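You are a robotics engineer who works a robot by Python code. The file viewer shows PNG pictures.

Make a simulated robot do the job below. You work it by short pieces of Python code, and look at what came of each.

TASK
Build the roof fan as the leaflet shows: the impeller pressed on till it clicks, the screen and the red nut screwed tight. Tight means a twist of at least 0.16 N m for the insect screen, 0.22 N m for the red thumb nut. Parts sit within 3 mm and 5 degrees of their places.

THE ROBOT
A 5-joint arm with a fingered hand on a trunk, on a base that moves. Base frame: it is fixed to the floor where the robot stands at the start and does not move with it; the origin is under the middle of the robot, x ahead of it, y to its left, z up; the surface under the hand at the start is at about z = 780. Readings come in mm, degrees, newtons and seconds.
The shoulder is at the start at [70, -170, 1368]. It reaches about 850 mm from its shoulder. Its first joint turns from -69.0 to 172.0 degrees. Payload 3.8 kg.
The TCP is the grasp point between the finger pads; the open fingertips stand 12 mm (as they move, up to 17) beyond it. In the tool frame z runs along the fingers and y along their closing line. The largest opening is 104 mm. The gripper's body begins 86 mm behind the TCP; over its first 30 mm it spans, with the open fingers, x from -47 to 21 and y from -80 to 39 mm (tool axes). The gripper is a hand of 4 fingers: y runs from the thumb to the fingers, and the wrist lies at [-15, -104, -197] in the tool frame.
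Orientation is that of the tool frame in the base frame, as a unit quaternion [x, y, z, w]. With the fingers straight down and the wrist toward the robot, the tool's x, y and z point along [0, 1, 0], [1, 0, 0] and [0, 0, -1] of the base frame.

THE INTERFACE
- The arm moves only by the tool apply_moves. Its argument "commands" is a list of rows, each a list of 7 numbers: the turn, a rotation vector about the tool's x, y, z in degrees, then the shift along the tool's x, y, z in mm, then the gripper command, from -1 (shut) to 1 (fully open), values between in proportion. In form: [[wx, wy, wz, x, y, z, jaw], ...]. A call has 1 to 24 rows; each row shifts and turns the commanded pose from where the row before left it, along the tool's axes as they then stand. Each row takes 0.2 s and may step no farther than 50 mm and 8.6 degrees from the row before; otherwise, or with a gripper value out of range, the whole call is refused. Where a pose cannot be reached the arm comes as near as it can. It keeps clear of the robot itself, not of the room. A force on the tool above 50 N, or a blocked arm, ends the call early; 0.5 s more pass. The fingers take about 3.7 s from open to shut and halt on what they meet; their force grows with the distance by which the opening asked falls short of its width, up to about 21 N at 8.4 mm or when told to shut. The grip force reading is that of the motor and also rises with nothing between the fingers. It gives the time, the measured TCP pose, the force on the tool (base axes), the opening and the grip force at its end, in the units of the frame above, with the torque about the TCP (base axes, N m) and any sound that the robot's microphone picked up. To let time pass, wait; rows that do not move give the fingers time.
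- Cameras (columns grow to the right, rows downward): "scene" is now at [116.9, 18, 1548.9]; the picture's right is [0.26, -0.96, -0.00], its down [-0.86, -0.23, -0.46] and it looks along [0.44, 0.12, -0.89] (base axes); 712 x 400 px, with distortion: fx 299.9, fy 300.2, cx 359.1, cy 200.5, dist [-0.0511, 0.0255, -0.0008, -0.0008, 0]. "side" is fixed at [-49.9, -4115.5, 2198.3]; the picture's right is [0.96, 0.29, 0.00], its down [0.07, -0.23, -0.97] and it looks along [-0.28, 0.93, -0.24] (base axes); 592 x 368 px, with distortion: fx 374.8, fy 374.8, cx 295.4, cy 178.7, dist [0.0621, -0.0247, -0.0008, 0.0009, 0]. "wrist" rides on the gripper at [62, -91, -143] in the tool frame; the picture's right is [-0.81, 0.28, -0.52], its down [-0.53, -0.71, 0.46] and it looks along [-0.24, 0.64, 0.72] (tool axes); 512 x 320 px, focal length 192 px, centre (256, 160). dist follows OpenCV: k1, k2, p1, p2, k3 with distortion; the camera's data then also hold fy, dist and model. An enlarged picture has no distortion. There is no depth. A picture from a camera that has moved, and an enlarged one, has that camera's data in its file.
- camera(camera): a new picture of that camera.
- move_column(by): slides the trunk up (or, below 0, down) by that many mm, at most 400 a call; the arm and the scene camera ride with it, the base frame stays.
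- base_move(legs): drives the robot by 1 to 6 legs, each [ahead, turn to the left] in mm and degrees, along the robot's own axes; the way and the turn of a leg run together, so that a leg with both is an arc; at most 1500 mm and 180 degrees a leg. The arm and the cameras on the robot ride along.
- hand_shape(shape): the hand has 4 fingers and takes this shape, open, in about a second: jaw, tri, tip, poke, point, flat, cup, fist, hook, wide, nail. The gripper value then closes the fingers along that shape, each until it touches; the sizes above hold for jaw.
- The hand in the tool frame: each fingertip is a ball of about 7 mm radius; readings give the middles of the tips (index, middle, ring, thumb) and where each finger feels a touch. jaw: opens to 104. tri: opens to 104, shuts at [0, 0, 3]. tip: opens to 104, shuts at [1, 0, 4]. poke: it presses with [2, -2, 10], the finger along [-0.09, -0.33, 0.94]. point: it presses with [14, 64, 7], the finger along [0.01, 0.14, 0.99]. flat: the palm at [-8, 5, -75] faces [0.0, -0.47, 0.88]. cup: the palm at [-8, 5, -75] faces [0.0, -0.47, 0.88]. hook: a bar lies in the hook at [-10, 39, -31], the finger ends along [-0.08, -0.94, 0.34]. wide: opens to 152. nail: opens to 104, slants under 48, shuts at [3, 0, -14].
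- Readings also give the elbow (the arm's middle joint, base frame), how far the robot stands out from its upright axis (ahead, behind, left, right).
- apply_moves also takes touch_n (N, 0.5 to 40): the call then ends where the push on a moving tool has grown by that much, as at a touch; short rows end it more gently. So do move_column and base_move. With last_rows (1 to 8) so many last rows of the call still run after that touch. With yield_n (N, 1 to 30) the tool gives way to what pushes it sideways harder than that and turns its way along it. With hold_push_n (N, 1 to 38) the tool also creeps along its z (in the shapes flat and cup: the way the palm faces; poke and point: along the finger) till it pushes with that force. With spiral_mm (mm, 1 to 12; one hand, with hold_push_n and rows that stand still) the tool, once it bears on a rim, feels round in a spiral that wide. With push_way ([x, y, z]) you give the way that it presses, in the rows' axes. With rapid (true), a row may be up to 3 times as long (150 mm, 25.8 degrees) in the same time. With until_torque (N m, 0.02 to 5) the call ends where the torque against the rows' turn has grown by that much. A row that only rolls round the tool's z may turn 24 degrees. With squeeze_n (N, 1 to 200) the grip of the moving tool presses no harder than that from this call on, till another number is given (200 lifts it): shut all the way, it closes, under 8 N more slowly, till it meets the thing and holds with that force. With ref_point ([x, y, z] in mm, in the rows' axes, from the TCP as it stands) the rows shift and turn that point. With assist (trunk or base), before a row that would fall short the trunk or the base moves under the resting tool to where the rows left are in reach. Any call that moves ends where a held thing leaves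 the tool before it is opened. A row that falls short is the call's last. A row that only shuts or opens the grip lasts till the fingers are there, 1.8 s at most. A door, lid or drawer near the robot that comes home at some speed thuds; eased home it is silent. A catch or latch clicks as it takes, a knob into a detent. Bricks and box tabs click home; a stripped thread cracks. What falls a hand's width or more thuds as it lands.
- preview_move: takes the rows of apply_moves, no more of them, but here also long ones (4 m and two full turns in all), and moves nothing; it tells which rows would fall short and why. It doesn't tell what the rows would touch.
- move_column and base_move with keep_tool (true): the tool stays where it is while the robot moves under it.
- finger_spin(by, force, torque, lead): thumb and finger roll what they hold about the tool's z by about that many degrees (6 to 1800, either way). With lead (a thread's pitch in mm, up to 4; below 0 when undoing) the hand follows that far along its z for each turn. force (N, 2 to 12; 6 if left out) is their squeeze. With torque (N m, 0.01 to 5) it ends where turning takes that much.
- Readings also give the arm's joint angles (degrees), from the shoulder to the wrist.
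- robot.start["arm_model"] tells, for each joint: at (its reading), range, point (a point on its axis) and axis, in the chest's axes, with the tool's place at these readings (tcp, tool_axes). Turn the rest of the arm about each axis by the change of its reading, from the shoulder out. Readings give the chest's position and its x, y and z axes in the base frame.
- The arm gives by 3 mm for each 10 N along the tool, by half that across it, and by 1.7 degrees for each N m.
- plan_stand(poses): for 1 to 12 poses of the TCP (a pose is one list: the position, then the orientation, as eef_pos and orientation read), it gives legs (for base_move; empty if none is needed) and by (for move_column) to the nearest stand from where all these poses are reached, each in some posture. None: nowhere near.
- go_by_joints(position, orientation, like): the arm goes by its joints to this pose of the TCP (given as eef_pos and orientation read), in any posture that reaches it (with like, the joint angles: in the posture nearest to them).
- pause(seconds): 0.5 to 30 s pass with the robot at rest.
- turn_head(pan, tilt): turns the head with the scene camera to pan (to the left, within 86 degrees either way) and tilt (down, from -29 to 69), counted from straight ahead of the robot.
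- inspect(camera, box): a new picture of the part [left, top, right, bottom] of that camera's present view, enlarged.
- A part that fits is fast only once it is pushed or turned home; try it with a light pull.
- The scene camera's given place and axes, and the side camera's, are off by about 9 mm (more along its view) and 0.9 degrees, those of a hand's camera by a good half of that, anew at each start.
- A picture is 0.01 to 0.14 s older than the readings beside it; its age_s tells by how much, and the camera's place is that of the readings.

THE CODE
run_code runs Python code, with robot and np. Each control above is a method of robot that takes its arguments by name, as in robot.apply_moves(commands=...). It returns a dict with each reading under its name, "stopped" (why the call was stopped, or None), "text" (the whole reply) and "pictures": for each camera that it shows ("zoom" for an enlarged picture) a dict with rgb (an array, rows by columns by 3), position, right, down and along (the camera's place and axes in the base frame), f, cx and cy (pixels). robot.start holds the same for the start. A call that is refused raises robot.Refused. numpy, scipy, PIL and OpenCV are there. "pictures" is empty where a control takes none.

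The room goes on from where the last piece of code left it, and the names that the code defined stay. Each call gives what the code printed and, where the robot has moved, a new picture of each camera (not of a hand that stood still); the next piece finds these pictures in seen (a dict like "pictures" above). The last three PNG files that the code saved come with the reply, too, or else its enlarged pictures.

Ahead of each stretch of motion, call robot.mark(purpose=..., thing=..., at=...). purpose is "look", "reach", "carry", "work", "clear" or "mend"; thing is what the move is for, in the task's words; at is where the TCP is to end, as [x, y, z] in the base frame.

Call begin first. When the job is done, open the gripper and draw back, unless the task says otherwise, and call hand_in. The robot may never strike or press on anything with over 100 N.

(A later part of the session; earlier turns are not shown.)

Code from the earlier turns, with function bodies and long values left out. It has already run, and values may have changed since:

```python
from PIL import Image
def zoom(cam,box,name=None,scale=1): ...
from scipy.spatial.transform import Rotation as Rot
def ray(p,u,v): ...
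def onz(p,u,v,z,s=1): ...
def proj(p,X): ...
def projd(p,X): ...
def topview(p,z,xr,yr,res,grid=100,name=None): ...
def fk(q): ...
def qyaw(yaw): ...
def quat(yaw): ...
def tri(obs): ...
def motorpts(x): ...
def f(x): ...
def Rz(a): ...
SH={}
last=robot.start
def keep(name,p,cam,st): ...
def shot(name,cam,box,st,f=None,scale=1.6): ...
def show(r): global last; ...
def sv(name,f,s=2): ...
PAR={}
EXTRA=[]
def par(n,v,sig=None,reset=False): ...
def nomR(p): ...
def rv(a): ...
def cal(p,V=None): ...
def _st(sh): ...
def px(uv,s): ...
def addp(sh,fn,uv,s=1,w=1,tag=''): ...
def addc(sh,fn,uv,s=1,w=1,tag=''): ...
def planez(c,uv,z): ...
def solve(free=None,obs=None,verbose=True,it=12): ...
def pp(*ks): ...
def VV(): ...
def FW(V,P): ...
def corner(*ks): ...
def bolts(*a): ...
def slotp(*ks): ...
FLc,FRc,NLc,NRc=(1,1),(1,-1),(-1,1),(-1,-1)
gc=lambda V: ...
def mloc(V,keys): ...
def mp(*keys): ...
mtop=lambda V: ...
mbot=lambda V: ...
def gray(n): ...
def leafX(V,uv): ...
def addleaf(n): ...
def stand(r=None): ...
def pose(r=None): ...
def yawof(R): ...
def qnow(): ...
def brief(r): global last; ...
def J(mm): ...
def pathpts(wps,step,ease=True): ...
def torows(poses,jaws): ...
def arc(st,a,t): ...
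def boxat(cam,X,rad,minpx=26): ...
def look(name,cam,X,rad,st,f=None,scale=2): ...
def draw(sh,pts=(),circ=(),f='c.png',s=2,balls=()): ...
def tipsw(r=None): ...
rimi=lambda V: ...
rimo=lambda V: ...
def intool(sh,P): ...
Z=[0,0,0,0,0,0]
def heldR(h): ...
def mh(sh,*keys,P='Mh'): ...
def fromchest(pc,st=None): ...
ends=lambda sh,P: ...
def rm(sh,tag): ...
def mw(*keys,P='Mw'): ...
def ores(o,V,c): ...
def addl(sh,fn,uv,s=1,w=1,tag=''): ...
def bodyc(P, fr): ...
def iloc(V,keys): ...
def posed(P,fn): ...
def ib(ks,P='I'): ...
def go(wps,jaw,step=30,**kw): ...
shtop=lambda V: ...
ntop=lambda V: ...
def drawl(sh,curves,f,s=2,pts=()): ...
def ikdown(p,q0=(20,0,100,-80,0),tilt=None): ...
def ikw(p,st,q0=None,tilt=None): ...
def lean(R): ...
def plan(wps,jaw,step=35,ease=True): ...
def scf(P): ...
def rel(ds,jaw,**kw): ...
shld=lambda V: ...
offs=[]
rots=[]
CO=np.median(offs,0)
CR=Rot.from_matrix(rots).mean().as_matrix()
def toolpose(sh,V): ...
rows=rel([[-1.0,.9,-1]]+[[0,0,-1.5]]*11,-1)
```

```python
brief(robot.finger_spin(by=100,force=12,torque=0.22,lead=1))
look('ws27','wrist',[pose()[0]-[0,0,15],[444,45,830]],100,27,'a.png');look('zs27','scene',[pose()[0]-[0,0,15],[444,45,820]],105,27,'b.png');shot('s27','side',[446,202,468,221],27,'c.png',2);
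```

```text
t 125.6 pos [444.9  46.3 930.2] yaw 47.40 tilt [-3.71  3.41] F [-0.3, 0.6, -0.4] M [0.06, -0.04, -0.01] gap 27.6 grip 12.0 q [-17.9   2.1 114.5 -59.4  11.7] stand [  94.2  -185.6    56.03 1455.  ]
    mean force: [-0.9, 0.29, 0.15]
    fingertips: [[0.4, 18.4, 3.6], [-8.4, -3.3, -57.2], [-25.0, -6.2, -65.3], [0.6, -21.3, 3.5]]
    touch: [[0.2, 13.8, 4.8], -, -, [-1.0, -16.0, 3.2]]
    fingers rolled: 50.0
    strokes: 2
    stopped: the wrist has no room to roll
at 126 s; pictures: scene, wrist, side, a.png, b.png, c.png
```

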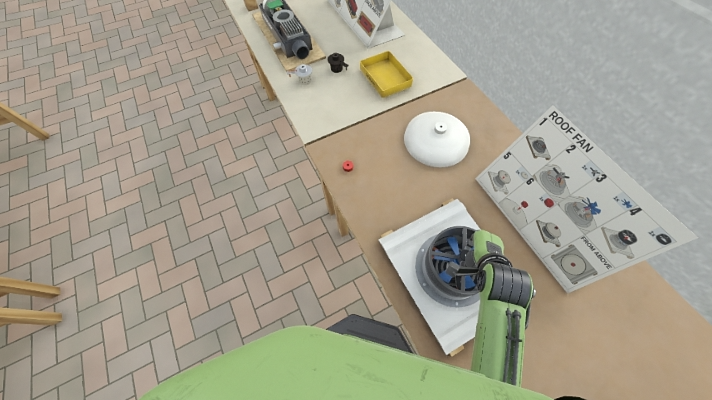

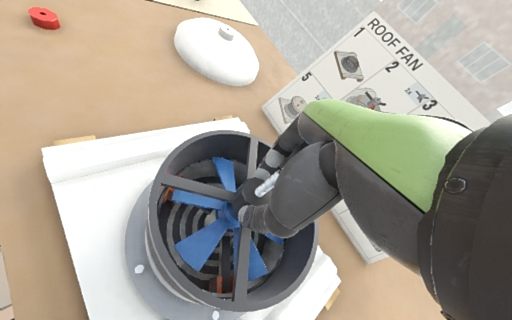

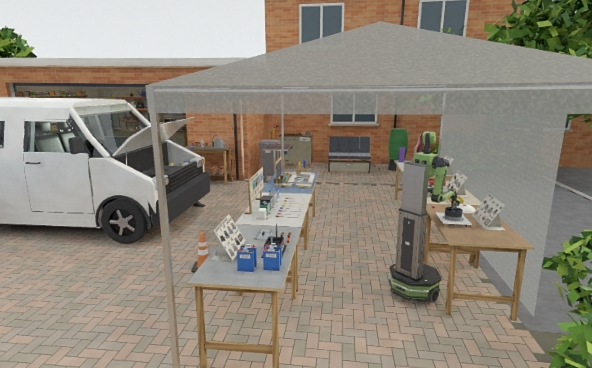

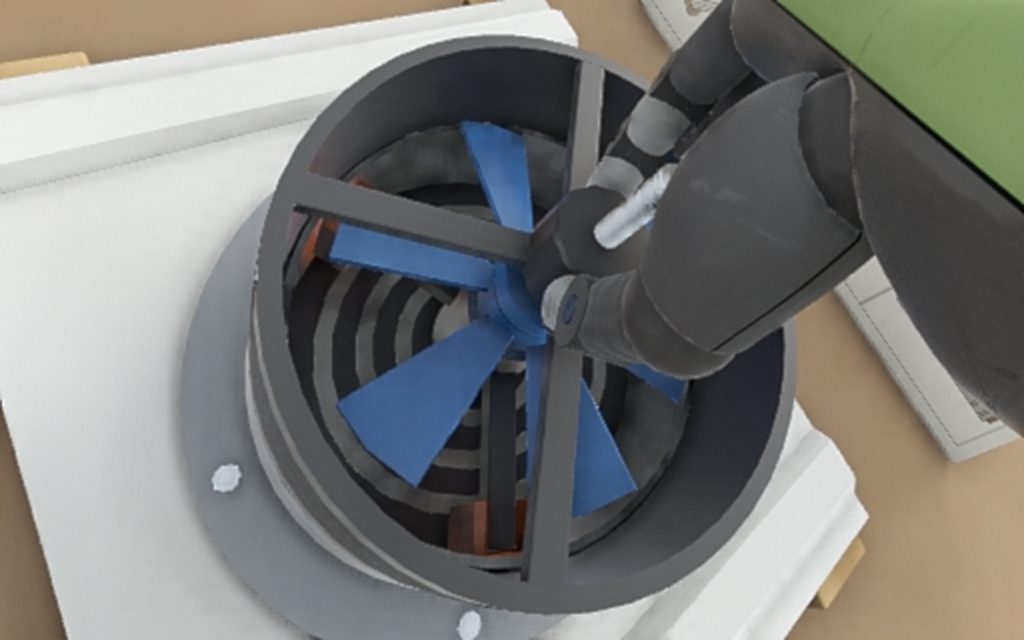

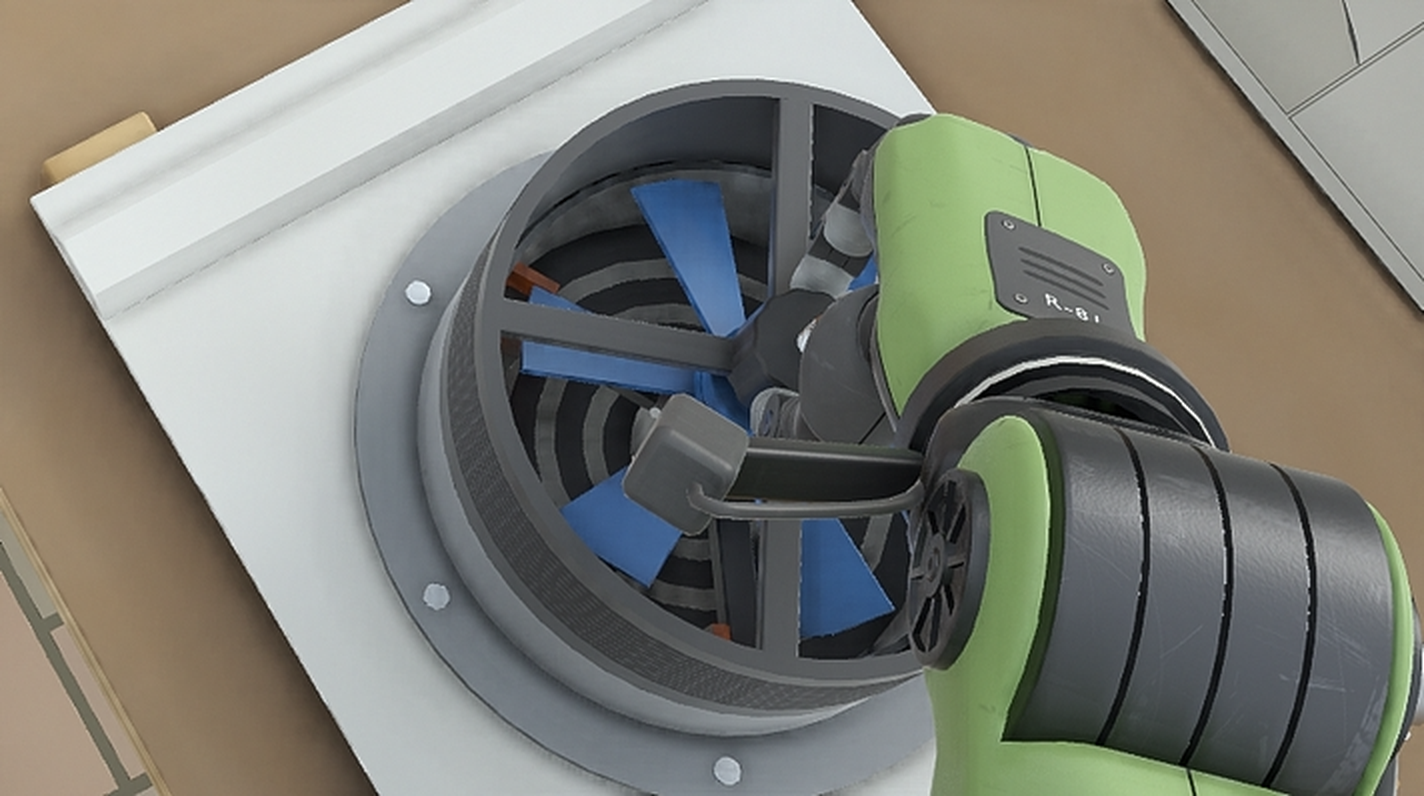

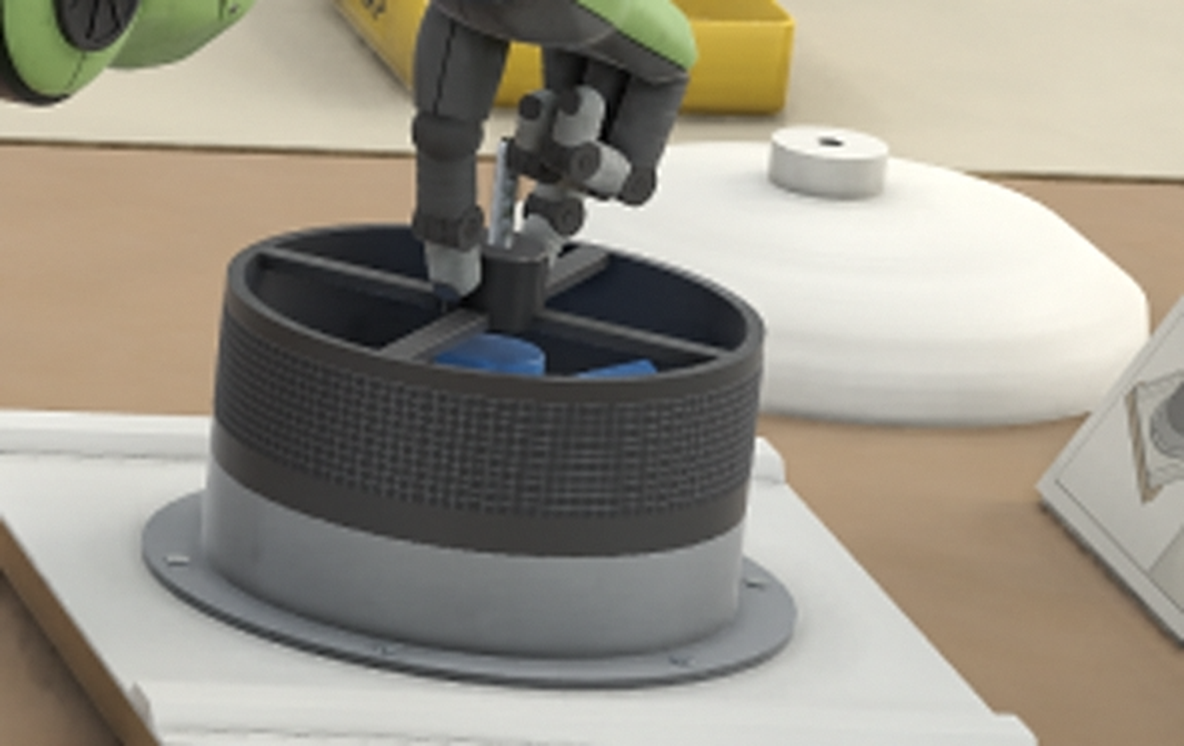

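```python
def twist(dleans,jaw,C=(0.3,-1,3.5),dz=0):
    p0,R0=pose();st=stand();t0=lean(R0);a=ikw(p0,st,qnow(),t0);q=a[0];E=R0@(qyaw(a[2])@rv([0,t0,0])).T
    Cw=p0+R0@np.array(C);poses=[];P=p0;tl=t0
    for i,dl in enumerate(dleans):
        tl+=dl
        for _ in range(2):
            q,e,y,_,_=ikw(P,st,q,tl);Q=E@qyaw(y)@rv([0,tl,0]);P=Cw+[0,0,dz*(i+1)/len(dleans)]-Q@np.array(C)
        poses.append((P,Q))
    return torows(poses,[jaw]*len(dleans) if np.isscalar(jaw) else jaw)
r=robot.camera(camera='side');print(r.keys())
rows=twist([0.9]*10,-1);print(np.array(rows)[[0,-1]]);print(robot.preview_move(commands=rows)['text'])
brief(robot.apply_moves(commands=[Z+[-1]],squeeze_n=21))
brief(robot.apply_moves(commands=rows,until_torque=0.21))
look('ws28','wrist',[pose()[0]-[0,0,15],[444,45,830]],100,28,'a.png');shot('zs28','scene',[415,220,500,305],28,'b.png',2);shot('s28','side',[446,202,468,221],28,'c.png',2);
```

```text
dict_keys(['stopped', 'text', 'taken', 'pictures'])
[[-0.12  0.9   1.29 -0.08 -0.02  0.   -1.  ]
 [-0.26  0.9   1.07 -0.07 -0.02  0.   -1.  ]]
every row is in reach
fingertips at the last pose, as now bent (base frame): [[460.0, 56.0, 927.0], [455.0, 25.0, 984.0], [463.0, 8.0, 988.0], [427.0, 33.0, 928.0]]
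t 126.3 pos [445.2  43.4 931.1] yaw 47.39 tilt [-3.67  3.52] F [-1.3, -0.9, 0.5] M [-0.01, -0.02, -0.17] gap 28.8 grip 20.7 q [-17.9   2.2 114.6 -59.4  11.8] stand [  94.8  -186.8    56.01 1454.1 ]
    mean force: [-0.81, -0.25, -0.18]
    fingertips: [[11.2, 16.1, 4.5], [-7.8, -3.1, -58.9], [-24.4, -3.9, -66.1], [2.8, -19.9, 3.1]]
    touch: [[8.9, 12.1, 3.5], -, -, [1.8, -15.0, 2.0]]
    joints allow a turn about the tool's z of: [0.0, 0.0]
t 127.8 pos [438.9  47.7 931. ] yaw 42.70 tilt [-6.59  6.87] F [6.5, -5.8, -0.2] M [0.06, 0.08, 0.19] gap 23.7 grip 21.1 q [-18.6   1.3 114.6 -58.2  17.3] stand [  97.3  -188.5    55.94 1454.5 ]
    fingertips: [[3.5, 17.3, 3.7], [-8.8, -1.9, -59.0], [-24.4, -3.9, -66.1], [-2.8, -19.0, 2.1]]
    touch: [[2.0, 13.5, 3.1], [-2.9, 1.2, -39.0], -, [-3.3, -13.5, 1.8]]
    joints allow a turn about the tool's z of: [0.0, 0.0]
    stopped in row 6: the torque grew by the amount asked; the commanded pose is now the measured one
at 128 s; pictures: scene, wrist, side, a.png, b.png, c.png
```

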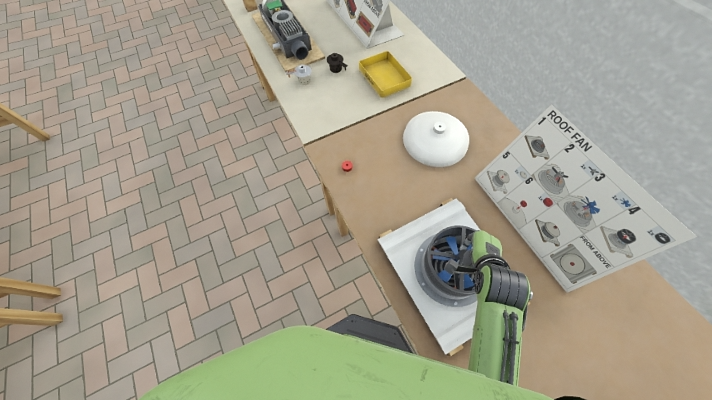

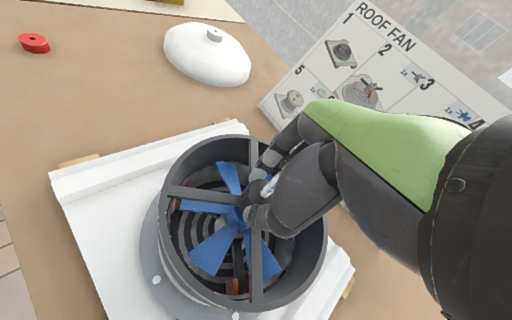

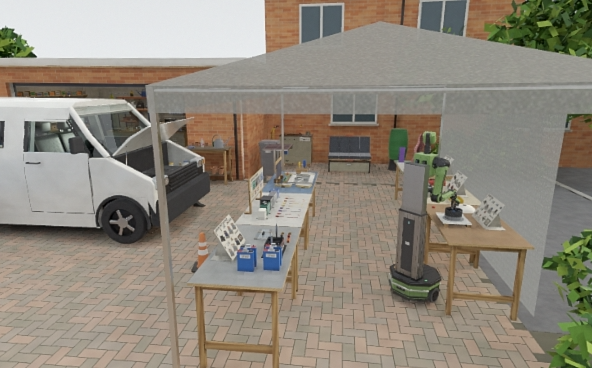

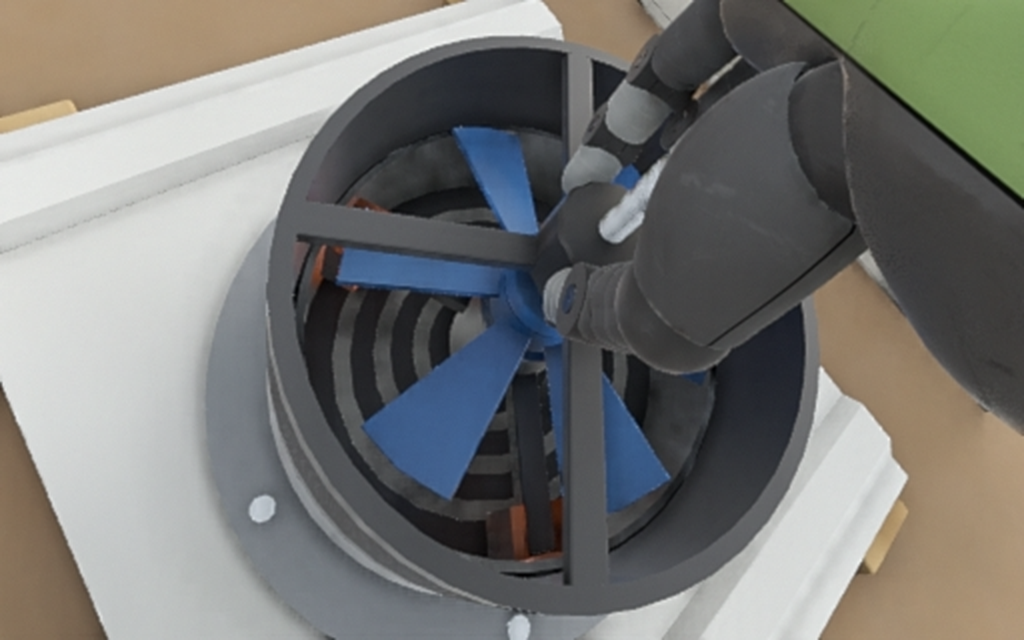

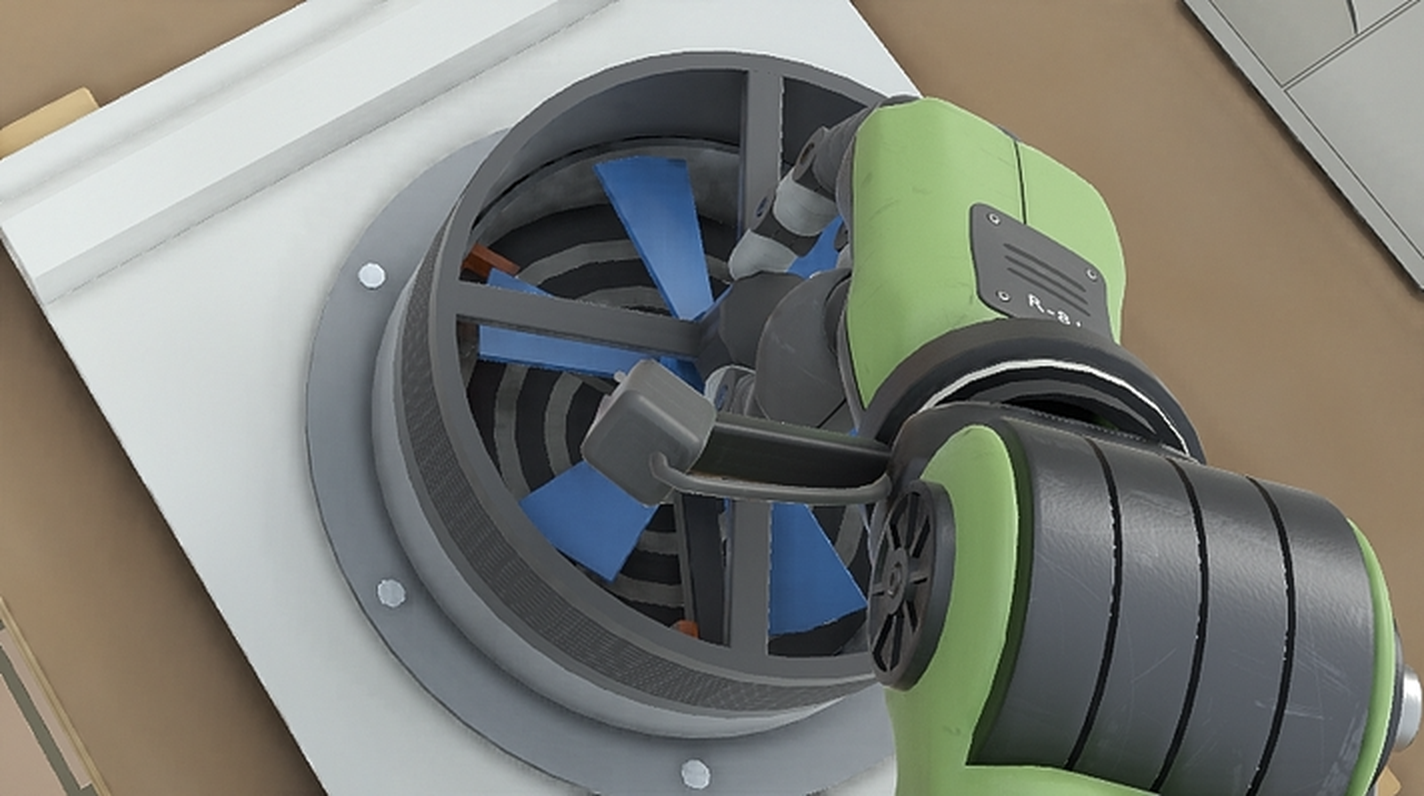

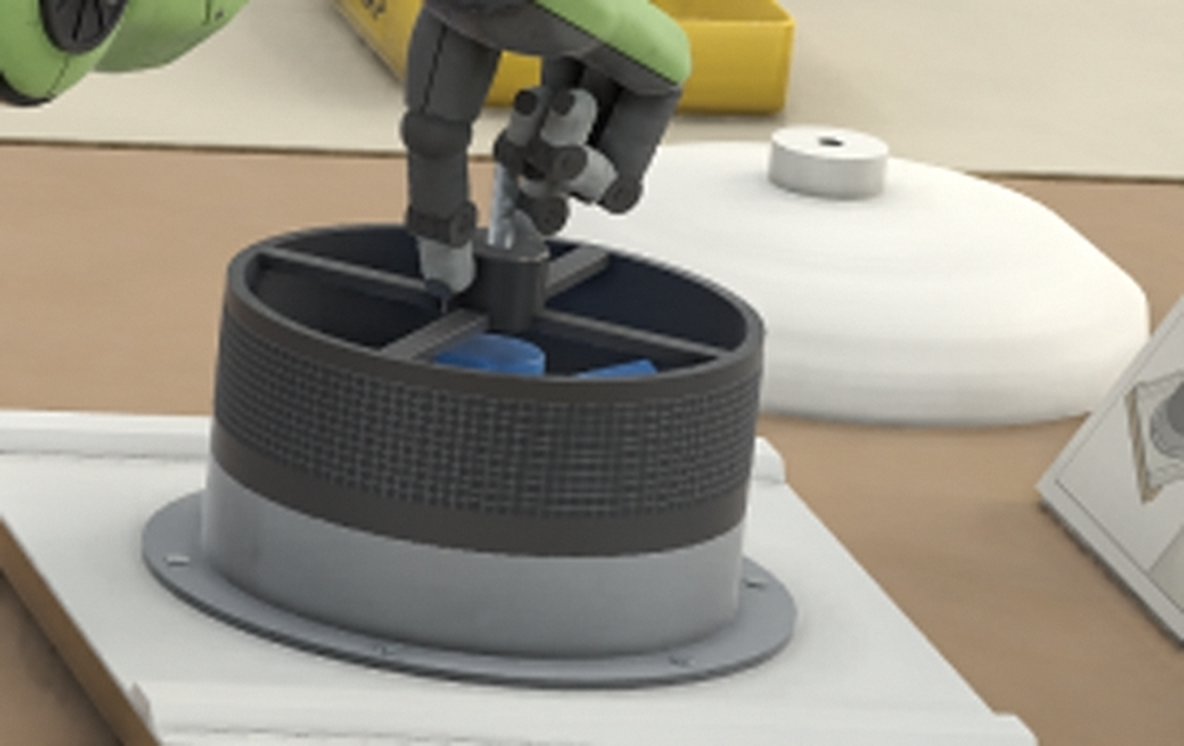

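```python
def axtorque(r):
    p=np.array(r['eef_pos']);F=np.array(r.get('mean force',r['contact_force']));d=(p[:2]-PAR['F']['v'][:2])/1000
    return r['moment'][2]+d[0]*F[1]-d[1]*F[0]
for i in range(3):
    r=brief(robot.pause(seconds=0.5));print('about the axis',axtorque(r))
print(ikw([445,45,931],stand(),qnow(),9.5)[:3], fromchest(fk(qnow())[0]))
def diffim(a,b,f):
    A=SH[a]['rgb'].astype(float).mean(2);B=SH[b]['rgb'].astype(float).mean(2);B*=A.mean()/B.mean()
    Image.fromarray(np.clip(128+3*(B-A),0,255).astype(np.uint8)).resize((A.shape[1]*2,A.shape[0]*2),Image.LANCZOS).save(f)
diffim('s27','s28','a.png')
```

```text
t 128.3 pos [443.7  52.4 931. ] yaw 42.14 tilt [-6.38  7.57] F [11.0, 3.0, -0.1] M [0.55, 0.33, 0.01] gap 16.8 grip 21.3 q [-18.4   1.5 114.3 -57.2  18.2] stand [  96.2  -184.6    56.03 1455.7 ]
    mean force: [6.06, 2.27, 0.21]
    fingertips: [[4.5, 11.1, 2.3], [-9.2, -3.0, -60.0], [-24.4, -3.9, -66.1], [11.9, 6.8, -7.4]]
    touch: [[5.1, 8.6, 1.0], [-4.5, -4.1, -41.8], -, -]
about the axis -0.034534391639843065
t 128.8 pos [440.2  54.2 930.9] yaw 42.06 tilt [-6.82  8.52] F [31.4, -9.8, -0.8] M [1.25, 1.09, 0.22] gap 12.6 grip 20.8 q [-18.5   0.5 114.4 -56.8  17.7] stand [ 102.1  -187.8    55.92 1454.2 ]
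    mean force: [20.19, -2.95, -0.08]
    fingertips: [[0.9, 11.2, 3.3], [-9.6, -3.0, -60.0], [-24.4, -3.9, -66.1], [10.6, 8.0, -6.3]]
    touch: [[1.8, 9.3, 1.6], [-5.6, -2.6, -41.1], -, -]
about the axis 0.047744153273348716
t 129.3 pos [439.8  54.4 930.9] yaw 42.18 tilt [-7.14  8.65] F [35.8, -14.7, 0.5] M [1.36, 1.18, 0.23] gap 12.5 grip 21.3 q [-18.5   0.2 114.4 -56.9  17.5] stand [ 104.8  -190.7    55.99 1455.3 ]
    mean force: [31.98, -11.6, -0.2]
    fingertips: [[0.9, 11.2, 3.3], [-9.6, -3.0, -60.0], [-24.4, -3.9, -66.1], [10.6, 8.0, -6.3]]
    touch: [[1.1, 8.8, 2.6], [-6.6, -2.8, -40.8], -, -]
about the axis -0.01894813250637467
(array([-18.87,   0.76, 114.55, -57.65,  16.72]), np.float64(0.008072585586993482), np.float64(42.958064273857346)) [444.64  52.09 933.91]
at 129 s; pictures: scene, wrist, side, a.png
```

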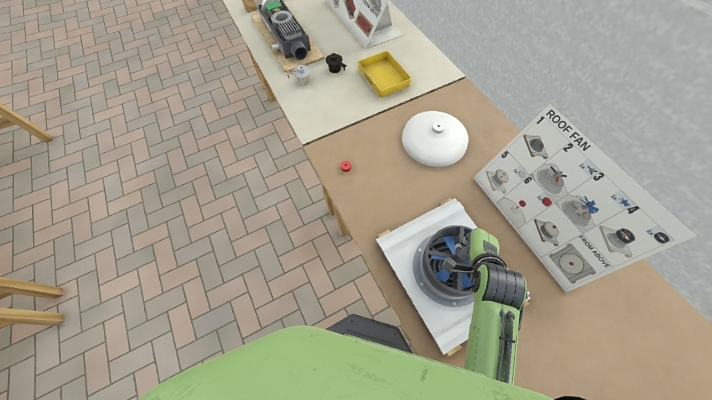

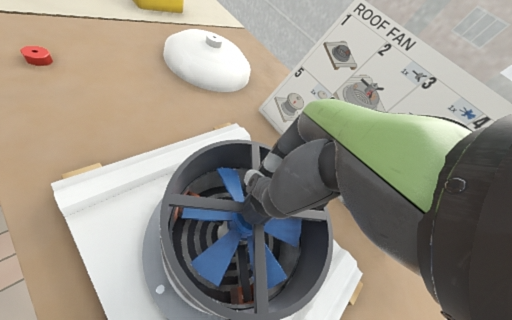

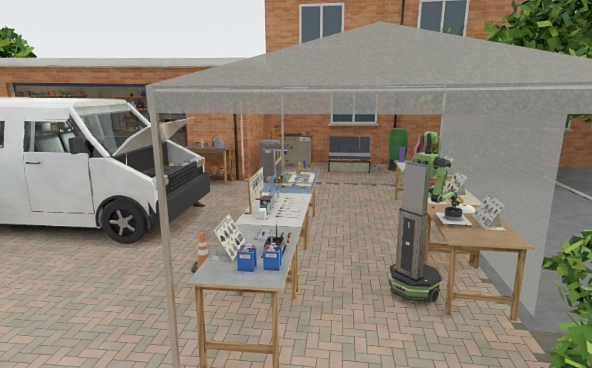

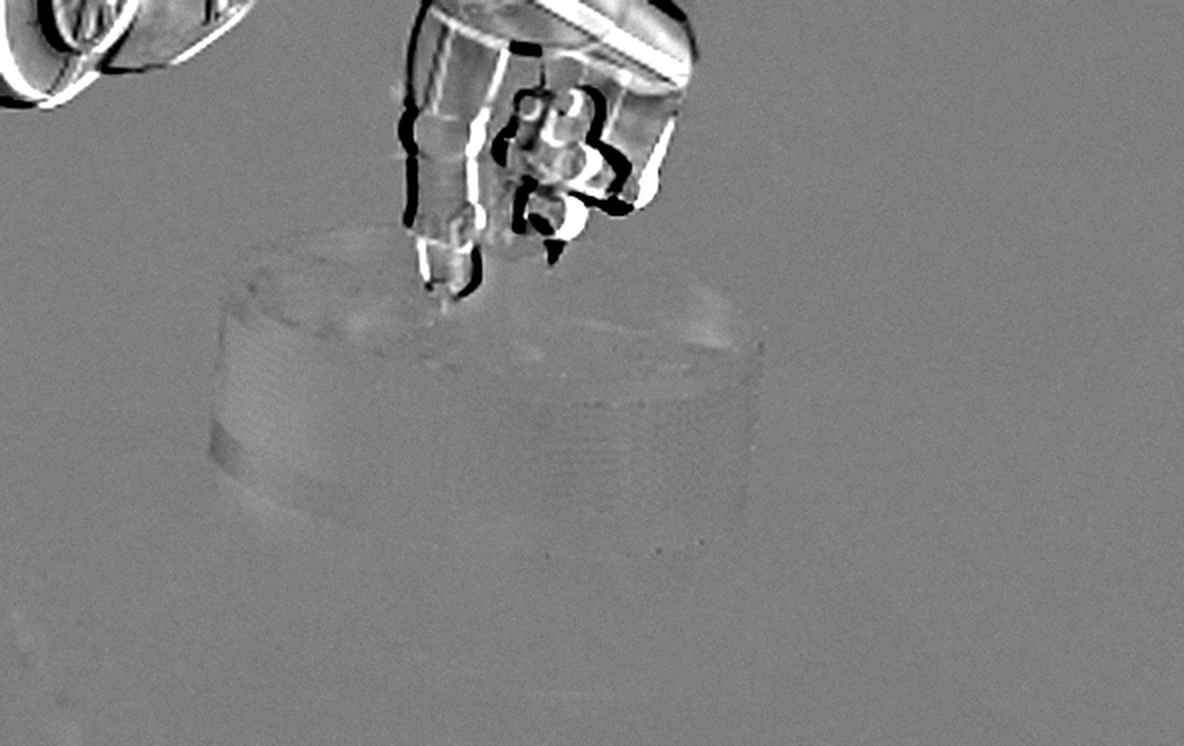

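```python
robot.mark(purpose='mend',thing='insect screen',at=[446,47,953])
p,R=pose()
ds=[[7.5,-3.5,0],[6.5,-3.5,0],[1.5,-1.5,4],[0.5,-1,9],[0.5,-1,9]]
brief(robot.apply_moves(commands=[[0,0,0,*map(float,R.T@np.array(d,float)),J(50)] for d in ds]+[Z+[J(50)]],squeeze_n=12))
look('ws29','wrist',[pose()[0]-[0,0,15],[444,45,830]],100,29,'a.png');shot('zs29','scene',[415,220,500,305],29,'b.png',2);shot('s29','side',[446,202,468,221],29,'c.png',2);
```

```text
t 130.5 pos [453.8  40.9 932.8] yaw 41.19 tilt [-5.61  6.44] F [1.2, -0.3, -0.5] M [0.03, 0.0, 0.0] gap 65.3 grip 0.0 q [-18.4   4.2 114.5 -58.5  20.3] stand [  94.1  -186.2    55.99 1455.7 ]
    fingertips: [[-0.2, 31.8, 4.4], [-9.1, -3.5, -46.3], [-24.5, -7.5, -55.3], [-6.7, -50.6, -0.3]]
    out of reach, approached as far as the arm can: row 3 (row 3: the arm can't take that pose from this posture; short by 6.0 mm and 1.0 degrees)
    joints allow a turn about the tool's z of: [0.0, 0.0]
at 131 s; pictures: scene, wrist, side, a.png, b.png, c.png
```

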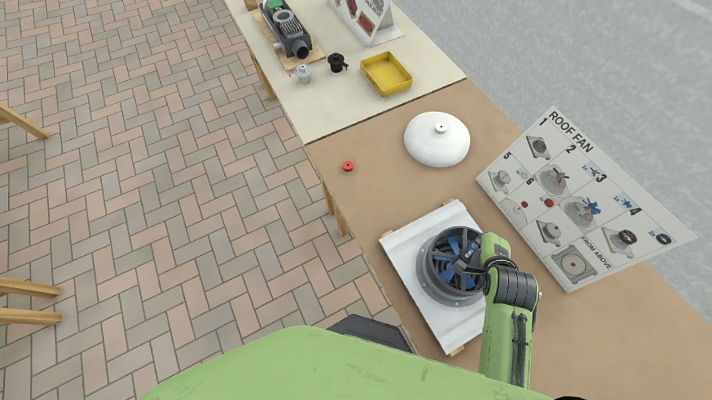

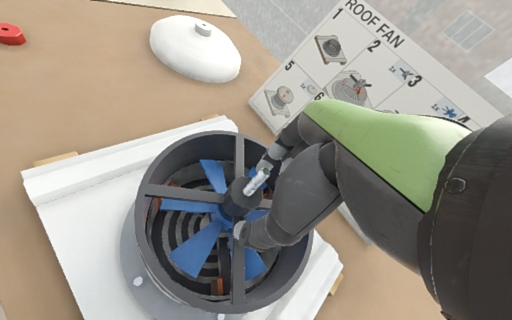

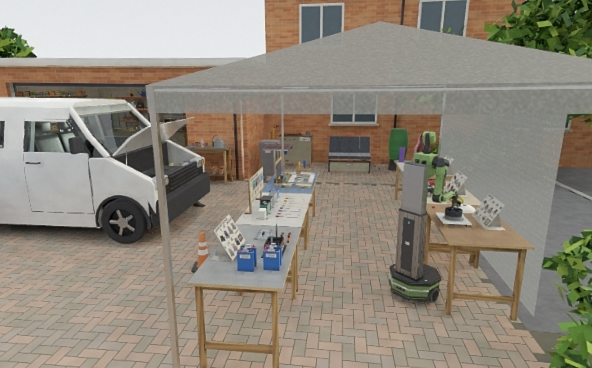

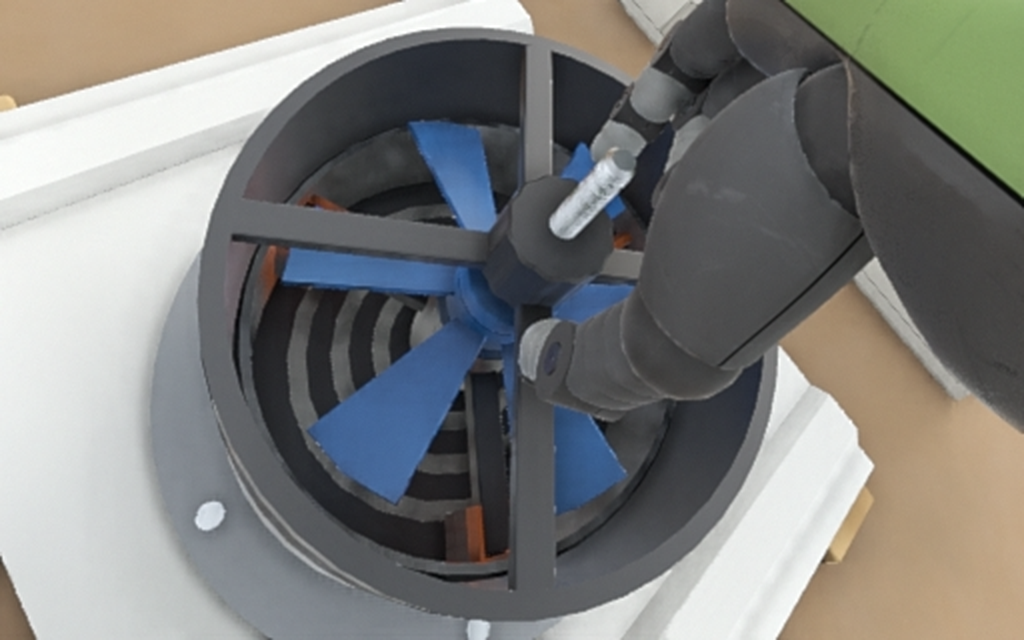

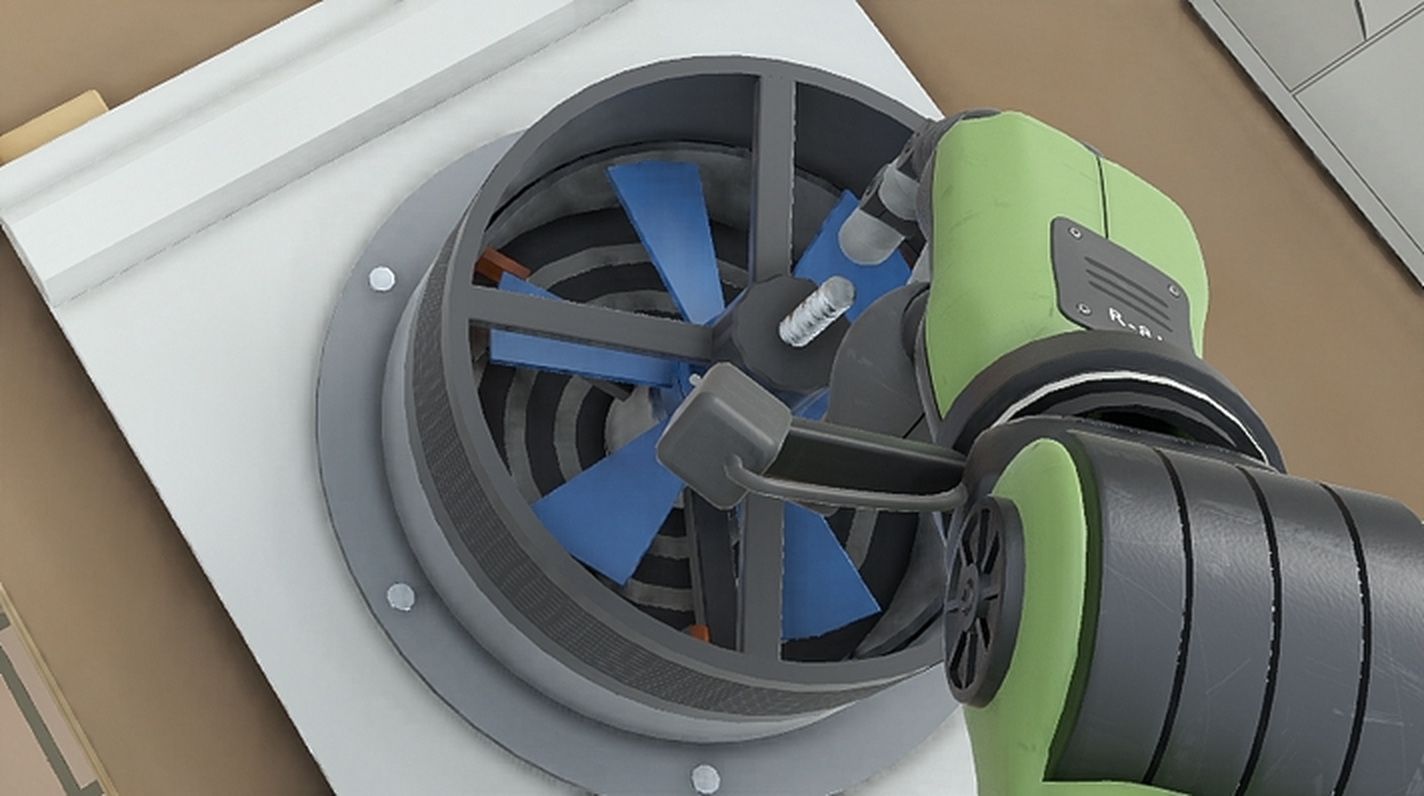

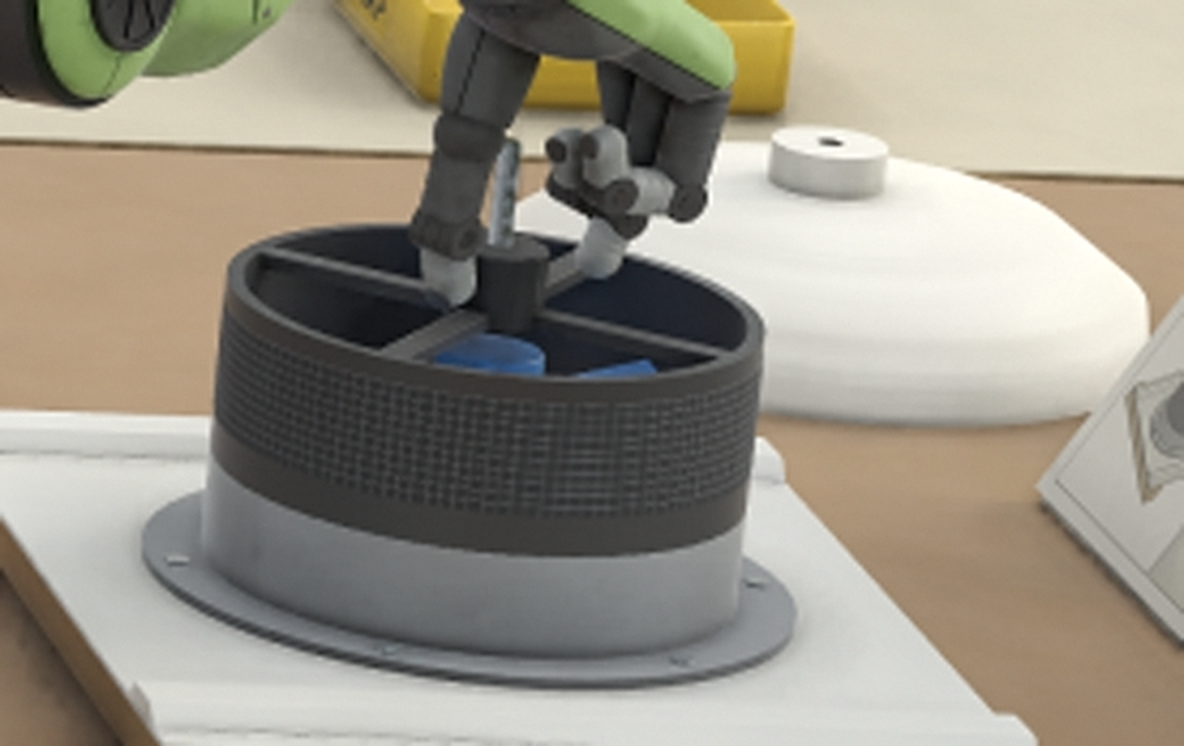

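```python
diffim('s27','s29','c.png')
def cmdpose():
    import re,ast
    def tips(row):
        t=robot.preview_move(commands=[row])['text'];return np.array(ast.literal_eval(re.search(r'\(base frame\): (\[\[.*\]\])',t).group(1)))
    j=J(last['finger_gap']);return tips(Z+[j])
print(cmdpose()-tipsw())
robot.mark(purpose='mend',thing='insect screen',at=[444,45,930])
brief(robot.apply_moves(commands=rel([[0,0,4],[0,0,4]],J(56))))
brief(robot.hand_shape(shape='tri'))
TILT=-3.
go([[444.3,45.3,938],[444.3,45.3,929.7]],J(46),3)
look('ws30','wrist',[pose()[0]-[0,0,15],[444,45,830]],100,30,'a.png');shot('zs30','scene',[415,220,500,305],30,'b.png',2);shot('s30','side',[446,202,468,221],30);
```

```text
[[ 0.57 -0.19 -1.43]
 [ 0.37 -0.62 -1.23]
 [ 1.47 -0.52 -1.83]
 [ 7.89 14.44 -4.08]]
t 131.7 pos [454.5  40.5 939.2] yaw 41.34 tilt [-5.46  6.23] F [0.2, 0.1, 0.0] M [0.0, -0.01, -0.02] gap 54.7 grip 0.0 q [-18.2   4.3 116.  -60.2  20.3] stand [  93.   -185.1    56.03 1455.2 ]
    fingertips: [[-0.1, 35.6, 4.4], [-8.8, -4.1, -47.2], [-24.5, -7.5, -55.3], [0.2, -35.4, 2.7]]
    joints allow a turn about the tool's z of: [0.0, 0.0]
t 132.6 pos [454.3  40.3 939.1] yaw 41.34 tilt [-5.46  6.23] F [0.1, -1.1, -0.1] M [0.0, 0.01, -0.02] gap 100.0 grip 0.0 q [-18.2   4.3 116.  -60.2  20.3] stand [  93.   -185.4    56.02 1455.2 ]
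    fingertips: [[8.1, 54.9, 4.2], [-8.8, 52.0, 4.9], [-24.5, -7.5, -55.3], [0.4, -59.9, 2.4]]
t 134.6 pos [445.5  45.2 929.4] yaw 59.27 tilt [ 2.83 -1.37] F [0.3, 0.0, -0.5] M [-0.01, -0.01, 0.0] gap 46.3 grip 0.1 q [-17.2   0.8 114.2 -59.6  -4. ] stand [  93.1  -185.3    56.02 1455.2 ]
    fingertips: [[9.1, 30.5, 4.4], [-8.5, 30.0, 2.8], [-25.0, -6.5, -56.5], [0.4, -30.5, 3.3]]
    joints allow a turn about the tool's z of: [0.0, 0.0]
at 135 s; pictures: scene, wrist, side, c.png, a.png, b.png
```

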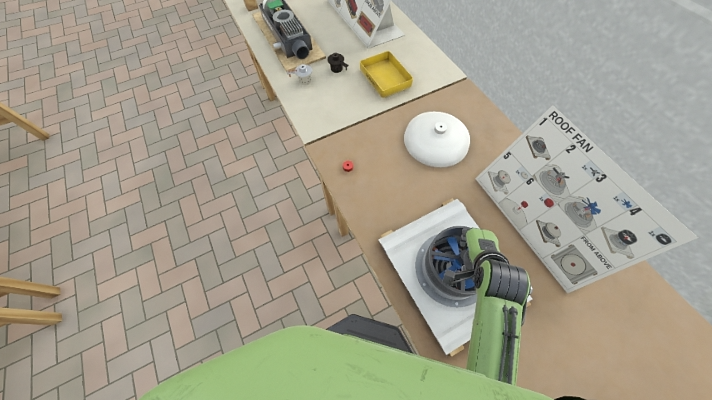

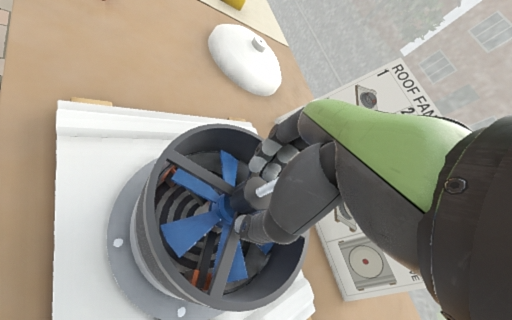

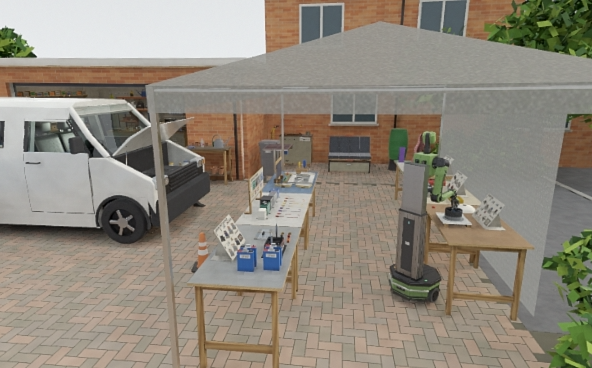

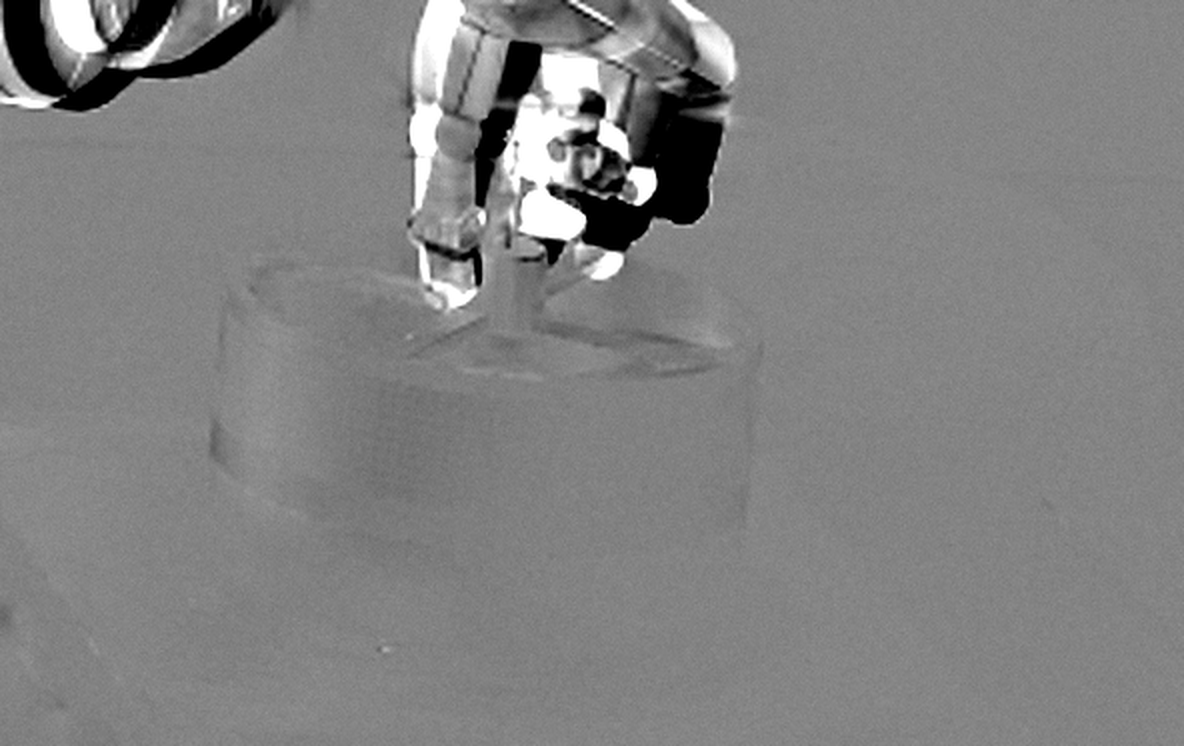

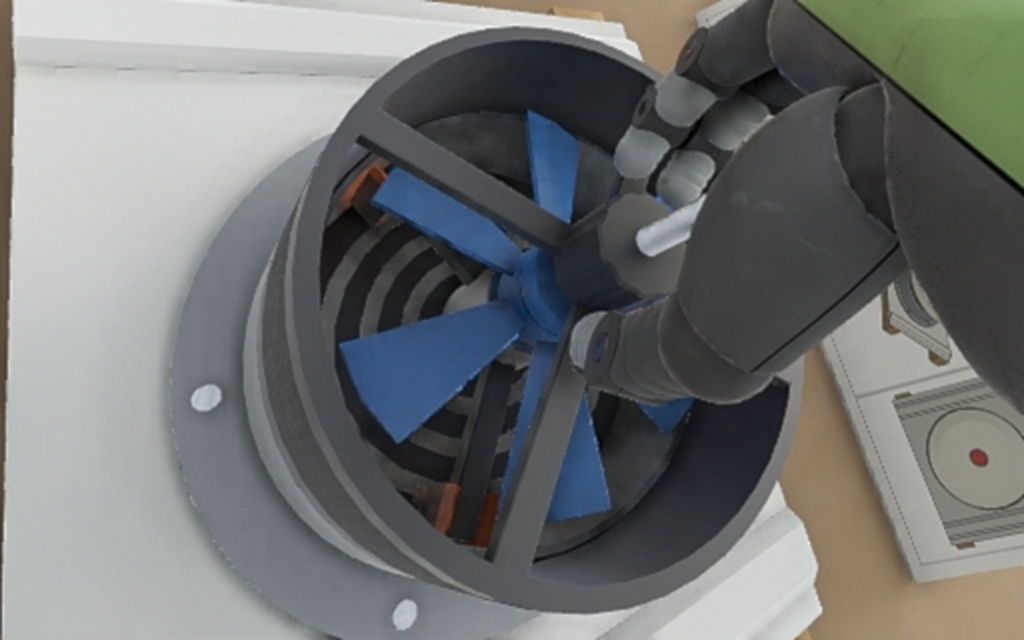

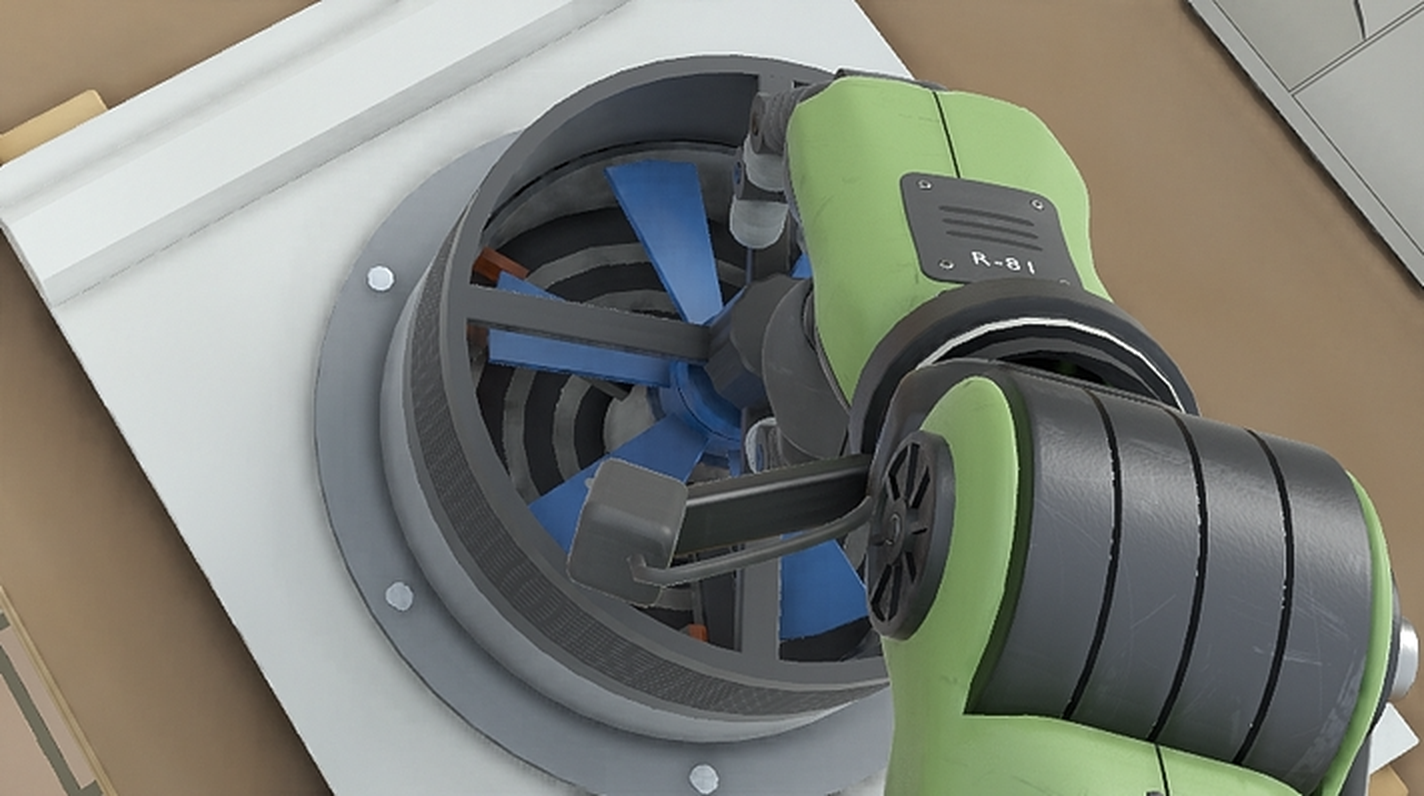

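```python
addp('ws30',bolts(180,240),[(206,398),(404,614)],2,tag='bo');addp('ws30',corner(FRc,FLc),[(823,612),(622,23)],2,tag='sh')
par('S4',[443.9,45.1,854,0,0,0],np.array([1e3,1e3,1e3,1,.3,.3]),reset=True);S4=scf('S4');EXTRA.append(lambda V:(V['S4'][:2]-V['F'][:2])/0.3)
addl('ws30',S4['o'],[(520,27),(802,385),(575,612),(400,66),(765,510),(640,62)],2,.7,'so')
addp('zs29',bolts(120,180,240),[(381,279),(401,597),(706,779)],2,tag='bo');addl('zs29',S4['o'],[(725,55),(575,97),(880,97)],2,.6,'so');addl('zs29',S4['i'],[(725,73),(467,335),(820,662)],2,.6,'si');addp('zs29',S4['s'],[(841,293)],2,.8,'ss')
addp('ws29',bolts(180),[(210,515)],2,tag='bo');addp('ws29',corner(FRc),[(875,467)],2,tag='sh');addl('ws29',S4['o'],[(470,28),(778,370),(540,620),(330,70),(198,290)],2,.7,'so');addp('ws29',S4['s'],[(625,160)],2,.8,'ss')
look('wl30','wrist',[[690,290,785],[730,-123,785],[800,300,1047]],10,30);addleaf('wl30')
solve(verbose=1.4);pp('S4','F','nt_wrist30','mt_wrist');V=VV();t,R=toolpose('ws30',V);print(t,R.T@(posed('S4',lambda V:np.array([0,0,72.]))(V)-t))
print(cmdpose()-tipsw())
```

```text
wl30 17
wt3/tips:1.6 wb9/mw:1.5 wi13/ri:1.7 zs0/sb:1.8 zs1/sb:1.5 zs18/sbi:1.5 ws20/so:2.4
S4 [444.34  44.54 854.11  -0.06  -0.02   0.1 ] +- [0.63 0.54 1.31 0.99 0.2  0.23]
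F [444.25  44.69 812.98   9.57] +- [0.59 0.49 1.19 0.09]
nt_wrist30 [-0.17  0.03  0.55] +- [0.46 0.49 0.59]
mt_wrist [-0.29  2.43  3.01] +- [0.61 0.61 0.86]
[445.51  44.94 929.38] [ 0.9  -0.87  3.22]
[[-0.5  -0.96  0.35]
 [-0.26 -0.58 -0.21]
 [-0.84 -0.2  -0.15]
 [ 0.27 -0.11  1.06]]
at 135 s; pictures: scene, wrist, side, 327_zoom.png
```

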